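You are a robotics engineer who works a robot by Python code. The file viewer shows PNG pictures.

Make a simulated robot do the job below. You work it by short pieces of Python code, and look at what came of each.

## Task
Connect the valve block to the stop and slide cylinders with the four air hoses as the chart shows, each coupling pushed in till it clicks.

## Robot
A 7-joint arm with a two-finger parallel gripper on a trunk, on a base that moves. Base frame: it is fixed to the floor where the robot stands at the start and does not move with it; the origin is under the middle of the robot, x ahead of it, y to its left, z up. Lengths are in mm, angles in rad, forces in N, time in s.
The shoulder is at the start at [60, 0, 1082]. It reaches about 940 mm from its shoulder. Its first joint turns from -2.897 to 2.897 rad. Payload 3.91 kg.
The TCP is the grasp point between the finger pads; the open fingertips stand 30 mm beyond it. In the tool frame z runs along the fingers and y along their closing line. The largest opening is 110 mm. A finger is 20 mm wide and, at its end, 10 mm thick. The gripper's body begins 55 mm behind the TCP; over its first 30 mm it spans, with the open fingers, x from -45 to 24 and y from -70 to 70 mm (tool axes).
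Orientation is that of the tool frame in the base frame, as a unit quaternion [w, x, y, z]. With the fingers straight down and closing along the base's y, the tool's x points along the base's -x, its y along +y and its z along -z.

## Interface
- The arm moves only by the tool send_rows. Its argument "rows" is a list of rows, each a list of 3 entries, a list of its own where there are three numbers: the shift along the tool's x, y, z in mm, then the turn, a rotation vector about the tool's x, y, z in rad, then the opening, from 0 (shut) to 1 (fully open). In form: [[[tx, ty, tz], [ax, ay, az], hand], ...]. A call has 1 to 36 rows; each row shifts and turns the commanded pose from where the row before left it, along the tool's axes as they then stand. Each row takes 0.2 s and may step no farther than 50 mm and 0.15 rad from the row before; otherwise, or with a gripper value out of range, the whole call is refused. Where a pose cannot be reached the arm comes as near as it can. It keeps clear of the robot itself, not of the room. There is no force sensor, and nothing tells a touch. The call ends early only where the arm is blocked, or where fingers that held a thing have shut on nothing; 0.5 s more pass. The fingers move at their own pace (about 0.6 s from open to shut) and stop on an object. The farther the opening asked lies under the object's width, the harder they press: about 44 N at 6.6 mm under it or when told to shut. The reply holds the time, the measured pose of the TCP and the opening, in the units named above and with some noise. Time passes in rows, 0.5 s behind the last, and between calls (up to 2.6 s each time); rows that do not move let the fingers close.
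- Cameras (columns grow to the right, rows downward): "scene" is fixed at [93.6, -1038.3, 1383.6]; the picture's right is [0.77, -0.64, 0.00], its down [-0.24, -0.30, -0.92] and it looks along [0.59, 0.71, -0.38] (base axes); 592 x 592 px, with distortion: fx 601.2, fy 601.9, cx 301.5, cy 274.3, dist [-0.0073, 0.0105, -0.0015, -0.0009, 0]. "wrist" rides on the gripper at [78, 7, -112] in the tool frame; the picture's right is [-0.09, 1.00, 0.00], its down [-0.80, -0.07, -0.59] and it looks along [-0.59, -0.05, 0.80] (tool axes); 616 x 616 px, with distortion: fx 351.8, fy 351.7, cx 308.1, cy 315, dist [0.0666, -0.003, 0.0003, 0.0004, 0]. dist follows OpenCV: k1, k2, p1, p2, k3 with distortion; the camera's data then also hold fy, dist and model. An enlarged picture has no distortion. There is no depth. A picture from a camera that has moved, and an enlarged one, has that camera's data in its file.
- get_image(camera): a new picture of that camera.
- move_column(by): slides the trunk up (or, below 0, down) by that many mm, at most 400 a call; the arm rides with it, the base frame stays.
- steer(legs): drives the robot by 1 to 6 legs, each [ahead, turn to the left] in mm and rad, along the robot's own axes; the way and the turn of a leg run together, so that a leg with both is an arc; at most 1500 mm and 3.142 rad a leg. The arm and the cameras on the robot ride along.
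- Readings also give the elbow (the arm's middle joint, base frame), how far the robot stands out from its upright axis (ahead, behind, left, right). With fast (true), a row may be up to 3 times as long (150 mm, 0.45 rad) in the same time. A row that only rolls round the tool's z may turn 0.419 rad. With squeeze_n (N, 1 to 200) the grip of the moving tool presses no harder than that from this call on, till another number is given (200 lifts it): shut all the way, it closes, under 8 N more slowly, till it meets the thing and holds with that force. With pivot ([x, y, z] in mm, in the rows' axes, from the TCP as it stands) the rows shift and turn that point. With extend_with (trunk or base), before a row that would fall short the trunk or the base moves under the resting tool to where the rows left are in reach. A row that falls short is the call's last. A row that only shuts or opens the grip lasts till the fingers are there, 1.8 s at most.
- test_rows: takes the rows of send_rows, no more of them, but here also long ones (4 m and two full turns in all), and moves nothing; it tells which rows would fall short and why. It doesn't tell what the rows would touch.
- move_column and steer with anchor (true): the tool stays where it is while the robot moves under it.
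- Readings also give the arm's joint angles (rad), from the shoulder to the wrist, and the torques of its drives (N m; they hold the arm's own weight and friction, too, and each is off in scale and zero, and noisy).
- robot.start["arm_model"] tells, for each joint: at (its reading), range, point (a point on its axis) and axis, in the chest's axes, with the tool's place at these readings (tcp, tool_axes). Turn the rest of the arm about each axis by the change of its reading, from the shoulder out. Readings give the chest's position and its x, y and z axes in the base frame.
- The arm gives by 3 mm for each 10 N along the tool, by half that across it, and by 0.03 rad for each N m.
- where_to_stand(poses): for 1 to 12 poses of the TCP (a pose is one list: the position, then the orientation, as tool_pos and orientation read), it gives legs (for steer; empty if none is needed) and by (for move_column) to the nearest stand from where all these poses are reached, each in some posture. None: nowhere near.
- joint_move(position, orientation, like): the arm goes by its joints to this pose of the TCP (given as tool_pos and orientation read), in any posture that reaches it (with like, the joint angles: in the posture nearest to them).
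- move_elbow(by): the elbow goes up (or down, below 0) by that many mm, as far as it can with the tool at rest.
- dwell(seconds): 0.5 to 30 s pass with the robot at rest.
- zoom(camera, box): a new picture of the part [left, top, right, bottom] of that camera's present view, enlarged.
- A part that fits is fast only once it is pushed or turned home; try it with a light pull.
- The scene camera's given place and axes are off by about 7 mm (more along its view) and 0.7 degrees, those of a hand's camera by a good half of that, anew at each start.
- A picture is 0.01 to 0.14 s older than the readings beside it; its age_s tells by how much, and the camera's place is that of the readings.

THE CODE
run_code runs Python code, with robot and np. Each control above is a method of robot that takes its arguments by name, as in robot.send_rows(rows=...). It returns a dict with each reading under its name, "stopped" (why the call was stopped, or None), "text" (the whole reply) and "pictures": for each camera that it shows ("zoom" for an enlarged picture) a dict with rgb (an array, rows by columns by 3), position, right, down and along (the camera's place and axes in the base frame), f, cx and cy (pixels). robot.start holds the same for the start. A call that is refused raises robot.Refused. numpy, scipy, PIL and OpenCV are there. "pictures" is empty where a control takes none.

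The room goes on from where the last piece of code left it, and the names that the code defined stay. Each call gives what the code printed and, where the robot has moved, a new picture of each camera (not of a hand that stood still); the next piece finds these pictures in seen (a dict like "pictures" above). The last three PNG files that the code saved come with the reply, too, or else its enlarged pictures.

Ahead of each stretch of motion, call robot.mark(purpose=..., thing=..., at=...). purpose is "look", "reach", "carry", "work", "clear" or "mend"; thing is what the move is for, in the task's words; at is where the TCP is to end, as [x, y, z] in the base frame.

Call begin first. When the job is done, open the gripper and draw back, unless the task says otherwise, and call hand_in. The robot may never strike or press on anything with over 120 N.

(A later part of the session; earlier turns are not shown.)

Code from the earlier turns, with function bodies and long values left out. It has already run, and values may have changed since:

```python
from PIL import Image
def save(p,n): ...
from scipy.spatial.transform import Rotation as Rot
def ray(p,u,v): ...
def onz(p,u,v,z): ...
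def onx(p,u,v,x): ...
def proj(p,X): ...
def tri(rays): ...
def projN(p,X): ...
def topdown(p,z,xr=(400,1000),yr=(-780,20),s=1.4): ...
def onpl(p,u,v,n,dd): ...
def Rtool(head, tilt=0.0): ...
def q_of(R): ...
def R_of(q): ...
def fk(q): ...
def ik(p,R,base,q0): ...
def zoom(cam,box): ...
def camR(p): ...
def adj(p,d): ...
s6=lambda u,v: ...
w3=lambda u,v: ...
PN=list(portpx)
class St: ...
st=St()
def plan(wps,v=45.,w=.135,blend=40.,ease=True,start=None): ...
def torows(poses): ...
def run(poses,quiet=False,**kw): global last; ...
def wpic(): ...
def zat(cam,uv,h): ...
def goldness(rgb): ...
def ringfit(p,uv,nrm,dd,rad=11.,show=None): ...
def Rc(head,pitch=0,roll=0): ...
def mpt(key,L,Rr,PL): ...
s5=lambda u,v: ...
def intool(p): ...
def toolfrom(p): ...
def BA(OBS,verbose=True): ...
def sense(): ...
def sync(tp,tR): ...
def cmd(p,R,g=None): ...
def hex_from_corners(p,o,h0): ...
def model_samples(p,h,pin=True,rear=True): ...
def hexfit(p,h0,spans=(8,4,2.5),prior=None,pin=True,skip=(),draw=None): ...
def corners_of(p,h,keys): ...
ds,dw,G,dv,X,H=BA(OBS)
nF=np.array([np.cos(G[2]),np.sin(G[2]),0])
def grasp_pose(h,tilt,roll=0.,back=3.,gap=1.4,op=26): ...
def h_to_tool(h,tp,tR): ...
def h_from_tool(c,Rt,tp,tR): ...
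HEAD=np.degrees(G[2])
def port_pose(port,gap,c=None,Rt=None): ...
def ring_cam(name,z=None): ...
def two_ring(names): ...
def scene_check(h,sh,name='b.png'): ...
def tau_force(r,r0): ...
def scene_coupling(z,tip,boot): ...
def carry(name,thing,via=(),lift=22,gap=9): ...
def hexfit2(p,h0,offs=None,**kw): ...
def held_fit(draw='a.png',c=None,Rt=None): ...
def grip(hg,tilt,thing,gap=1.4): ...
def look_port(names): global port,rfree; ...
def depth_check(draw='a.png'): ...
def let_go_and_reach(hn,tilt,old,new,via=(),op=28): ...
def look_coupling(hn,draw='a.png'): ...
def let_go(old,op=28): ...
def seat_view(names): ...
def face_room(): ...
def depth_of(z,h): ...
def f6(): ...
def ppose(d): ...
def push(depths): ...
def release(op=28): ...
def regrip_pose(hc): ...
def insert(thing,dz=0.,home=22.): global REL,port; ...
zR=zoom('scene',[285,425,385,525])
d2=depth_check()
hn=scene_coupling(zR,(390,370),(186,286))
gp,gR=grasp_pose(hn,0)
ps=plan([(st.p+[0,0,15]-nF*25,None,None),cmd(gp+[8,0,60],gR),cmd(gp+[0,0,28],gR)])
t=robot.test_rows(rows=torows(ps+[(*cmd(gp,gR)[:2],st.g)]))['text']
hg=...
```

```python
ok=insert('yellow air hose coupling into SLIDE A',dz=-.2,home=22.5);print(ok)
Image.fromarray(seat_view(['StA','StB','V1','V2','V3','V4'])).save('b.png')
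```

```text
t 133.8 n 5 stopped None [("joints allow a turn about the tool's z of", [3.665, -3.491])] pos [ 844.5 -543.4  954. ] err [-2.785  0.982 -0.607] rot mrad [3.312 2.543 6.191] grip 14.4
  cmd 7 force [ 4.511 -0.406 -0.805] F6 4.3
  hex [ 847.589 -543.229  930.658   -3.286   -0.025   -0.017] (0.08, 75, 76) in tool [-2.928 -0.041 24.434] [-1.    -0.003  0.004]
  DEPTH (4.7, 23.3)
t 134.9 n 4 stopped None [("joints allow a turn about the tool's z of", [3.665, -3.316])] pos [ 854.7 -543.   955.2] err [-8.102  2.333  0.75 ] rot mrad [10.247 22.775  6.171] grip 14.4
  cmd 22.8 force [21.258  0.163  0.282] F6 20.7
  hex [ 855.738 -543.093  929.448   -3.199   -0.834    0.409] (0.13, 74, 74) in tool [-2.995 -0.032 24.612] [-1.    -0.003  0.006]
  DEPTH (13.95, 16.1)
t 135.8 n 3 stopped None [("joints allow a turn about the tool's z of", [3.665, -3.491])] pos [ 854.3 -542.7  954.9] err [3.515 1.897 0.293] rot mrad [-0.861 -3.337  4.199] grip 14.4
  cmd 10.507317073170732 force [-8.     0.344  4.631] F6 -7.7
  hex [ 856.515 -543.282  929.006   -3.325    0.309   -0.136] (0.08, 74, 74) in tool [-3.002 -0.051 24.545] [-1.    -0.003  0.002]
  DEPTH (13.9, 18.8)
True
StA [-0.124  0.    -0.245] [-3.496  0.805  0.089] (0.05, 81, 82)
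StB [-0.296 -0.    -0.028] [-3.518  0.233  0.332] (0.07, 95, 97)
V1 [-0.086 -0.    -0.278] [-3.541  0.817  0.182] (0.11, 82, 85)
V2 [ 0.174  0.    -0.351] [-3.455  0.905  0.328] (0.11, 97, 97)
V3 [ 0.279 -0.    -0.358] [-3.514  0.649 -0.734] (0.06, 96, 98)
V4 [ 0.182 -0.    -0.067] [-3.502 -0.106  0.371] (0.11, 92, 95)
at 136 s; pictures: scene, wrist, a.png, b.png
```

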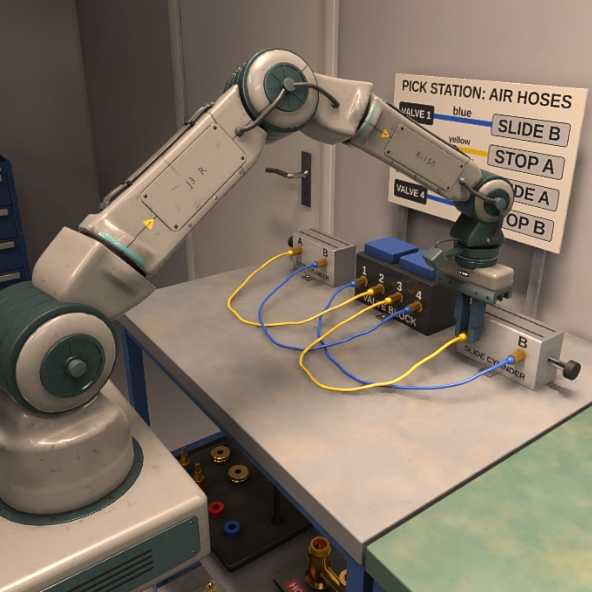

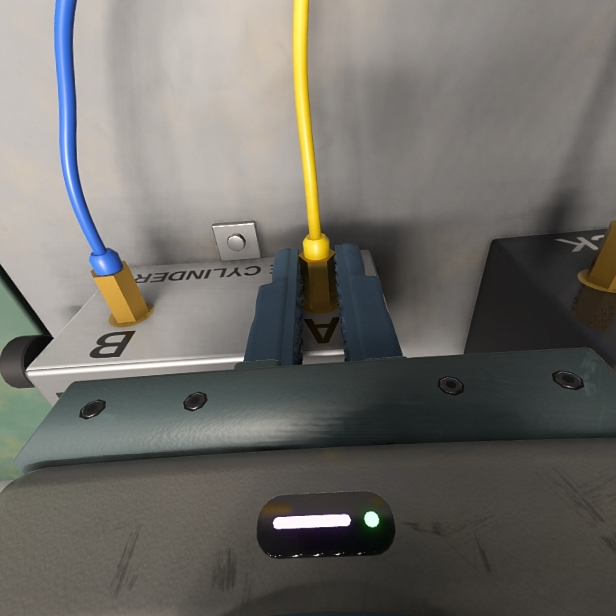

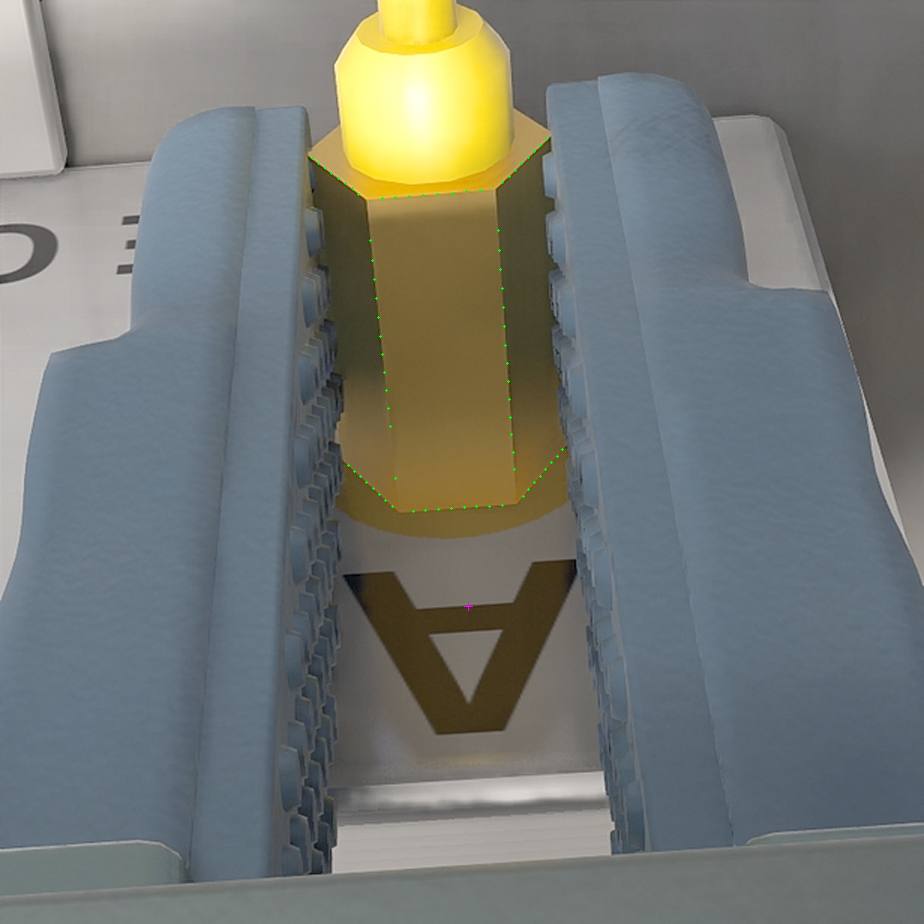

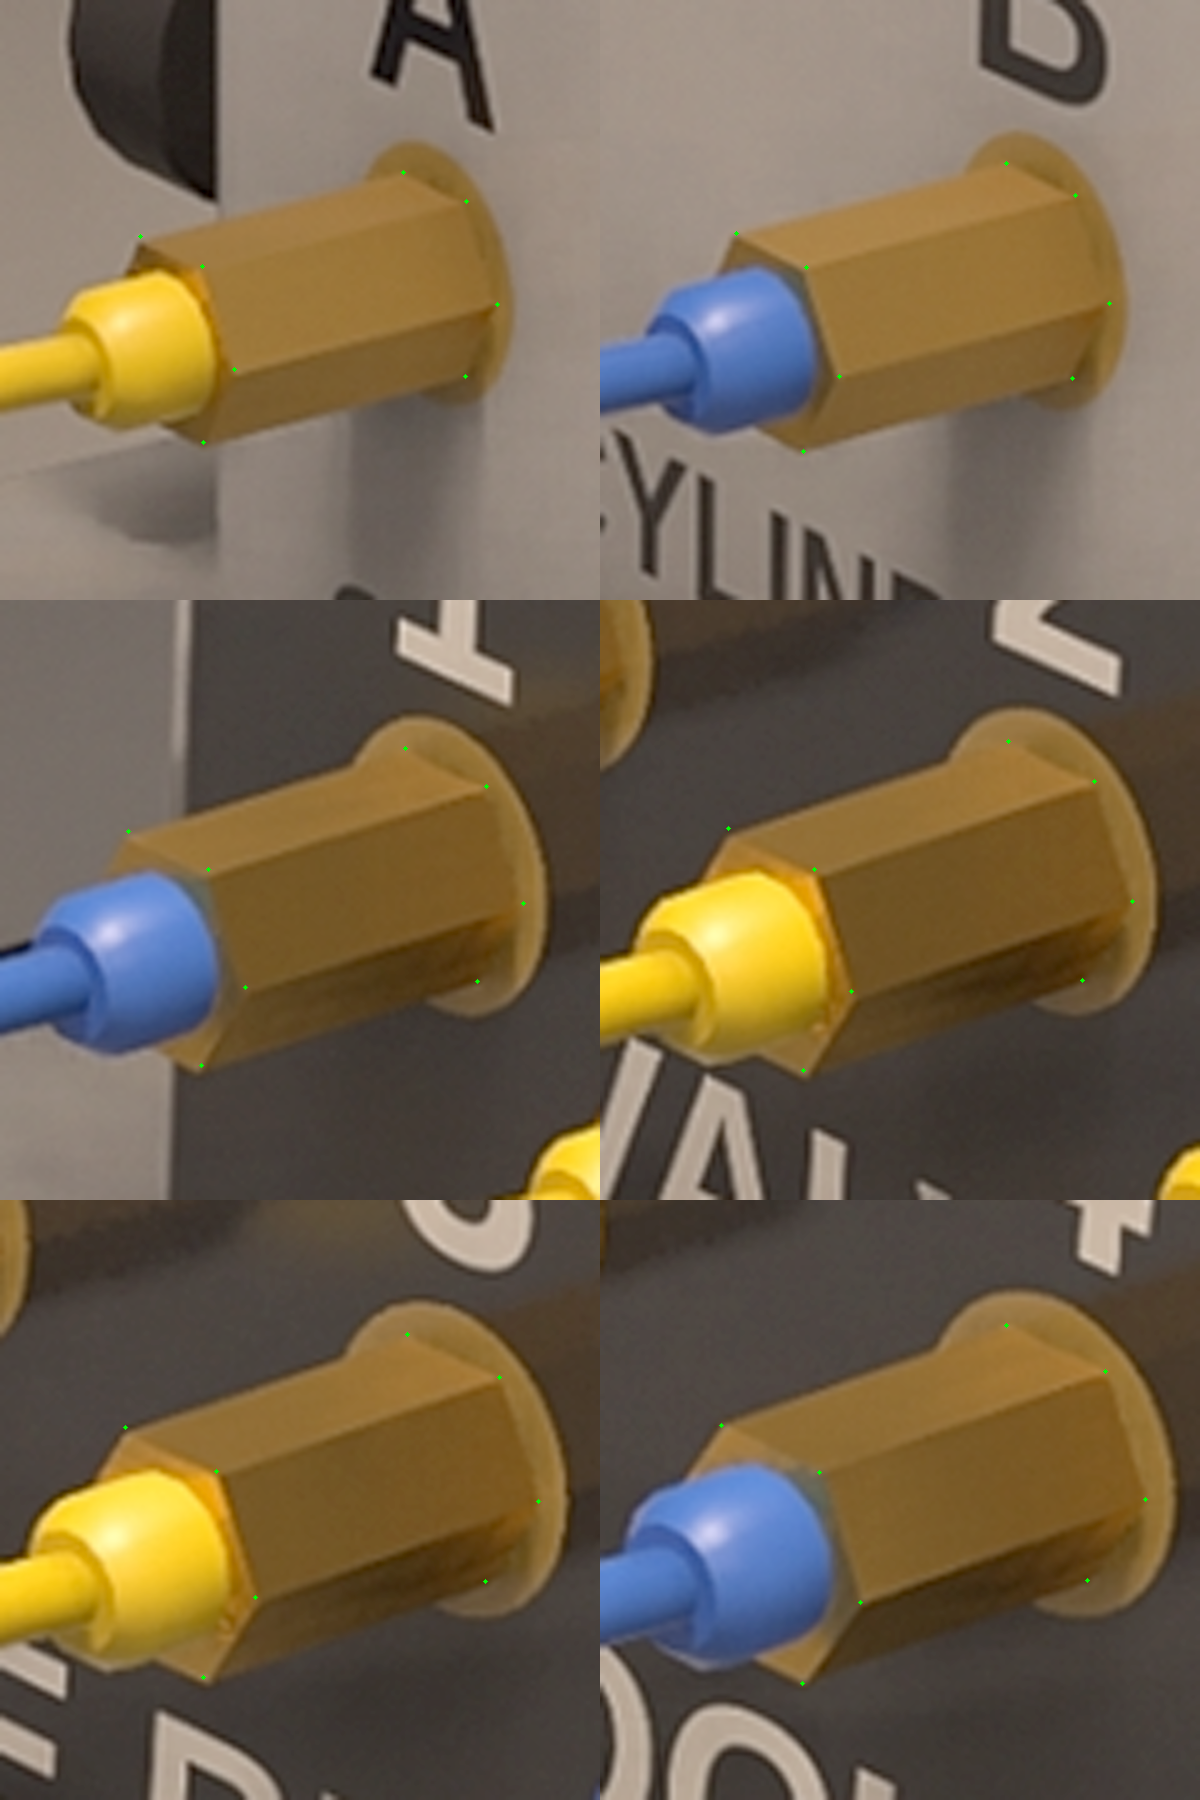

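```python
REL=14.3
ps=release();p0=ps[-1][0];end=p0+[-140,15,160]
robot.mark(purpose='clear',thing='yellow air hose coupling in SLIDE A',at=[float(a) for a in end])
ps+=plan([(p0+[0,0,35]-5*nF,None,30),(end,None,110)],v=30,blend=20,start=ps[-1]);r=run(ps)
Image.fromarray(seat_view(PN)[-600:]).save('b.png')
save(zoom('scene',[215,60,592,437]),'c.png')
```

```text
t 138.7 n 11 stopped None [("joints allow a turn about the tool's z of", [4.014, -2.793])] pos [ 714.4 -527.6 1114.9] err [-0.171  2.229  0.293] rot mrad [ 3.016 -7.454  4.219] grip 110.0
  q [-0.367, 0.328, -0.613, 1.735, 0.206, 1.131, -0.3] tau [-0.03, -14.07, -1.73, -6.83, -0.06, -0.1, 0.0] chest [185.2, -442.5, 1082.3] elbow [394.5, -419.6, 1434.8]
StA [-0.113  0.    -0.251] [-3.498  0.787  0.016] (0.05, 80, 81)
StB [-0.295 -0.    -0.031] [-3.519  0.224  0.332] (0.06, 92, 94)
V1 [-0.081 -0.    -0.286] [-3.549  0.799  0.125] (0.11, 86, 87)
V2 [ 0.181  0.    -0.355] [-3.46   0.872  0.288] (0.11, 98, 99)
V3 [ 0.281 -0.    -0.36 ] [-3.513  0.636 -0.71 ] (0.06, 96, 98)
V4 [ 0.161 -0.    -0.062] [-3.503  0.041  0.422] (0.09, 88, 89)
SlA [ 0.12   0.    -0.221] [-3.459  0.736 -0.011] (0.08, 96, 98)
SlB [-0.249  0.    -0.018] [-3.378  0.604 -4.514] (0.09, 101, 103)
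at 139 s; pictures: scene, wrist, b.png, c.png
```

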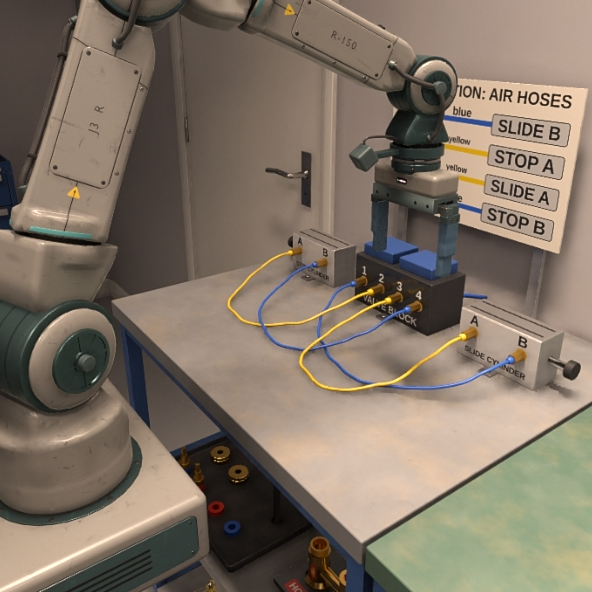

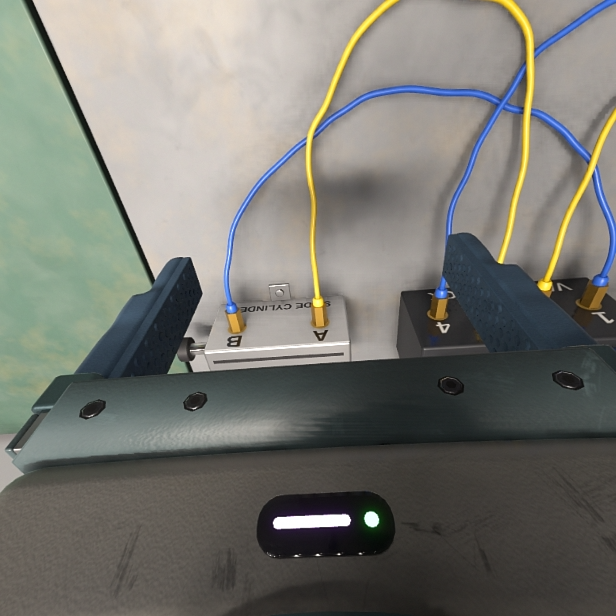

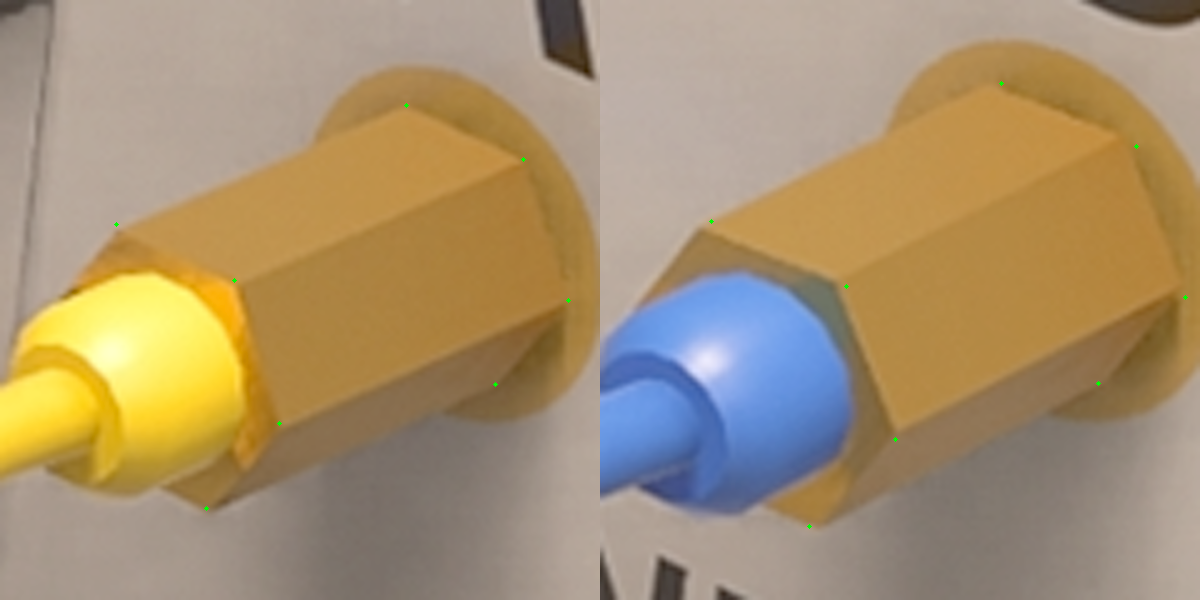

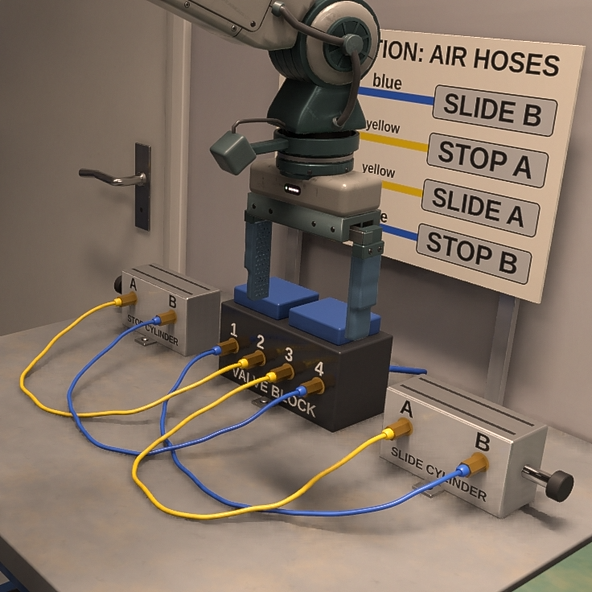

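Request:
hand_in()

```text
Handed in.
```

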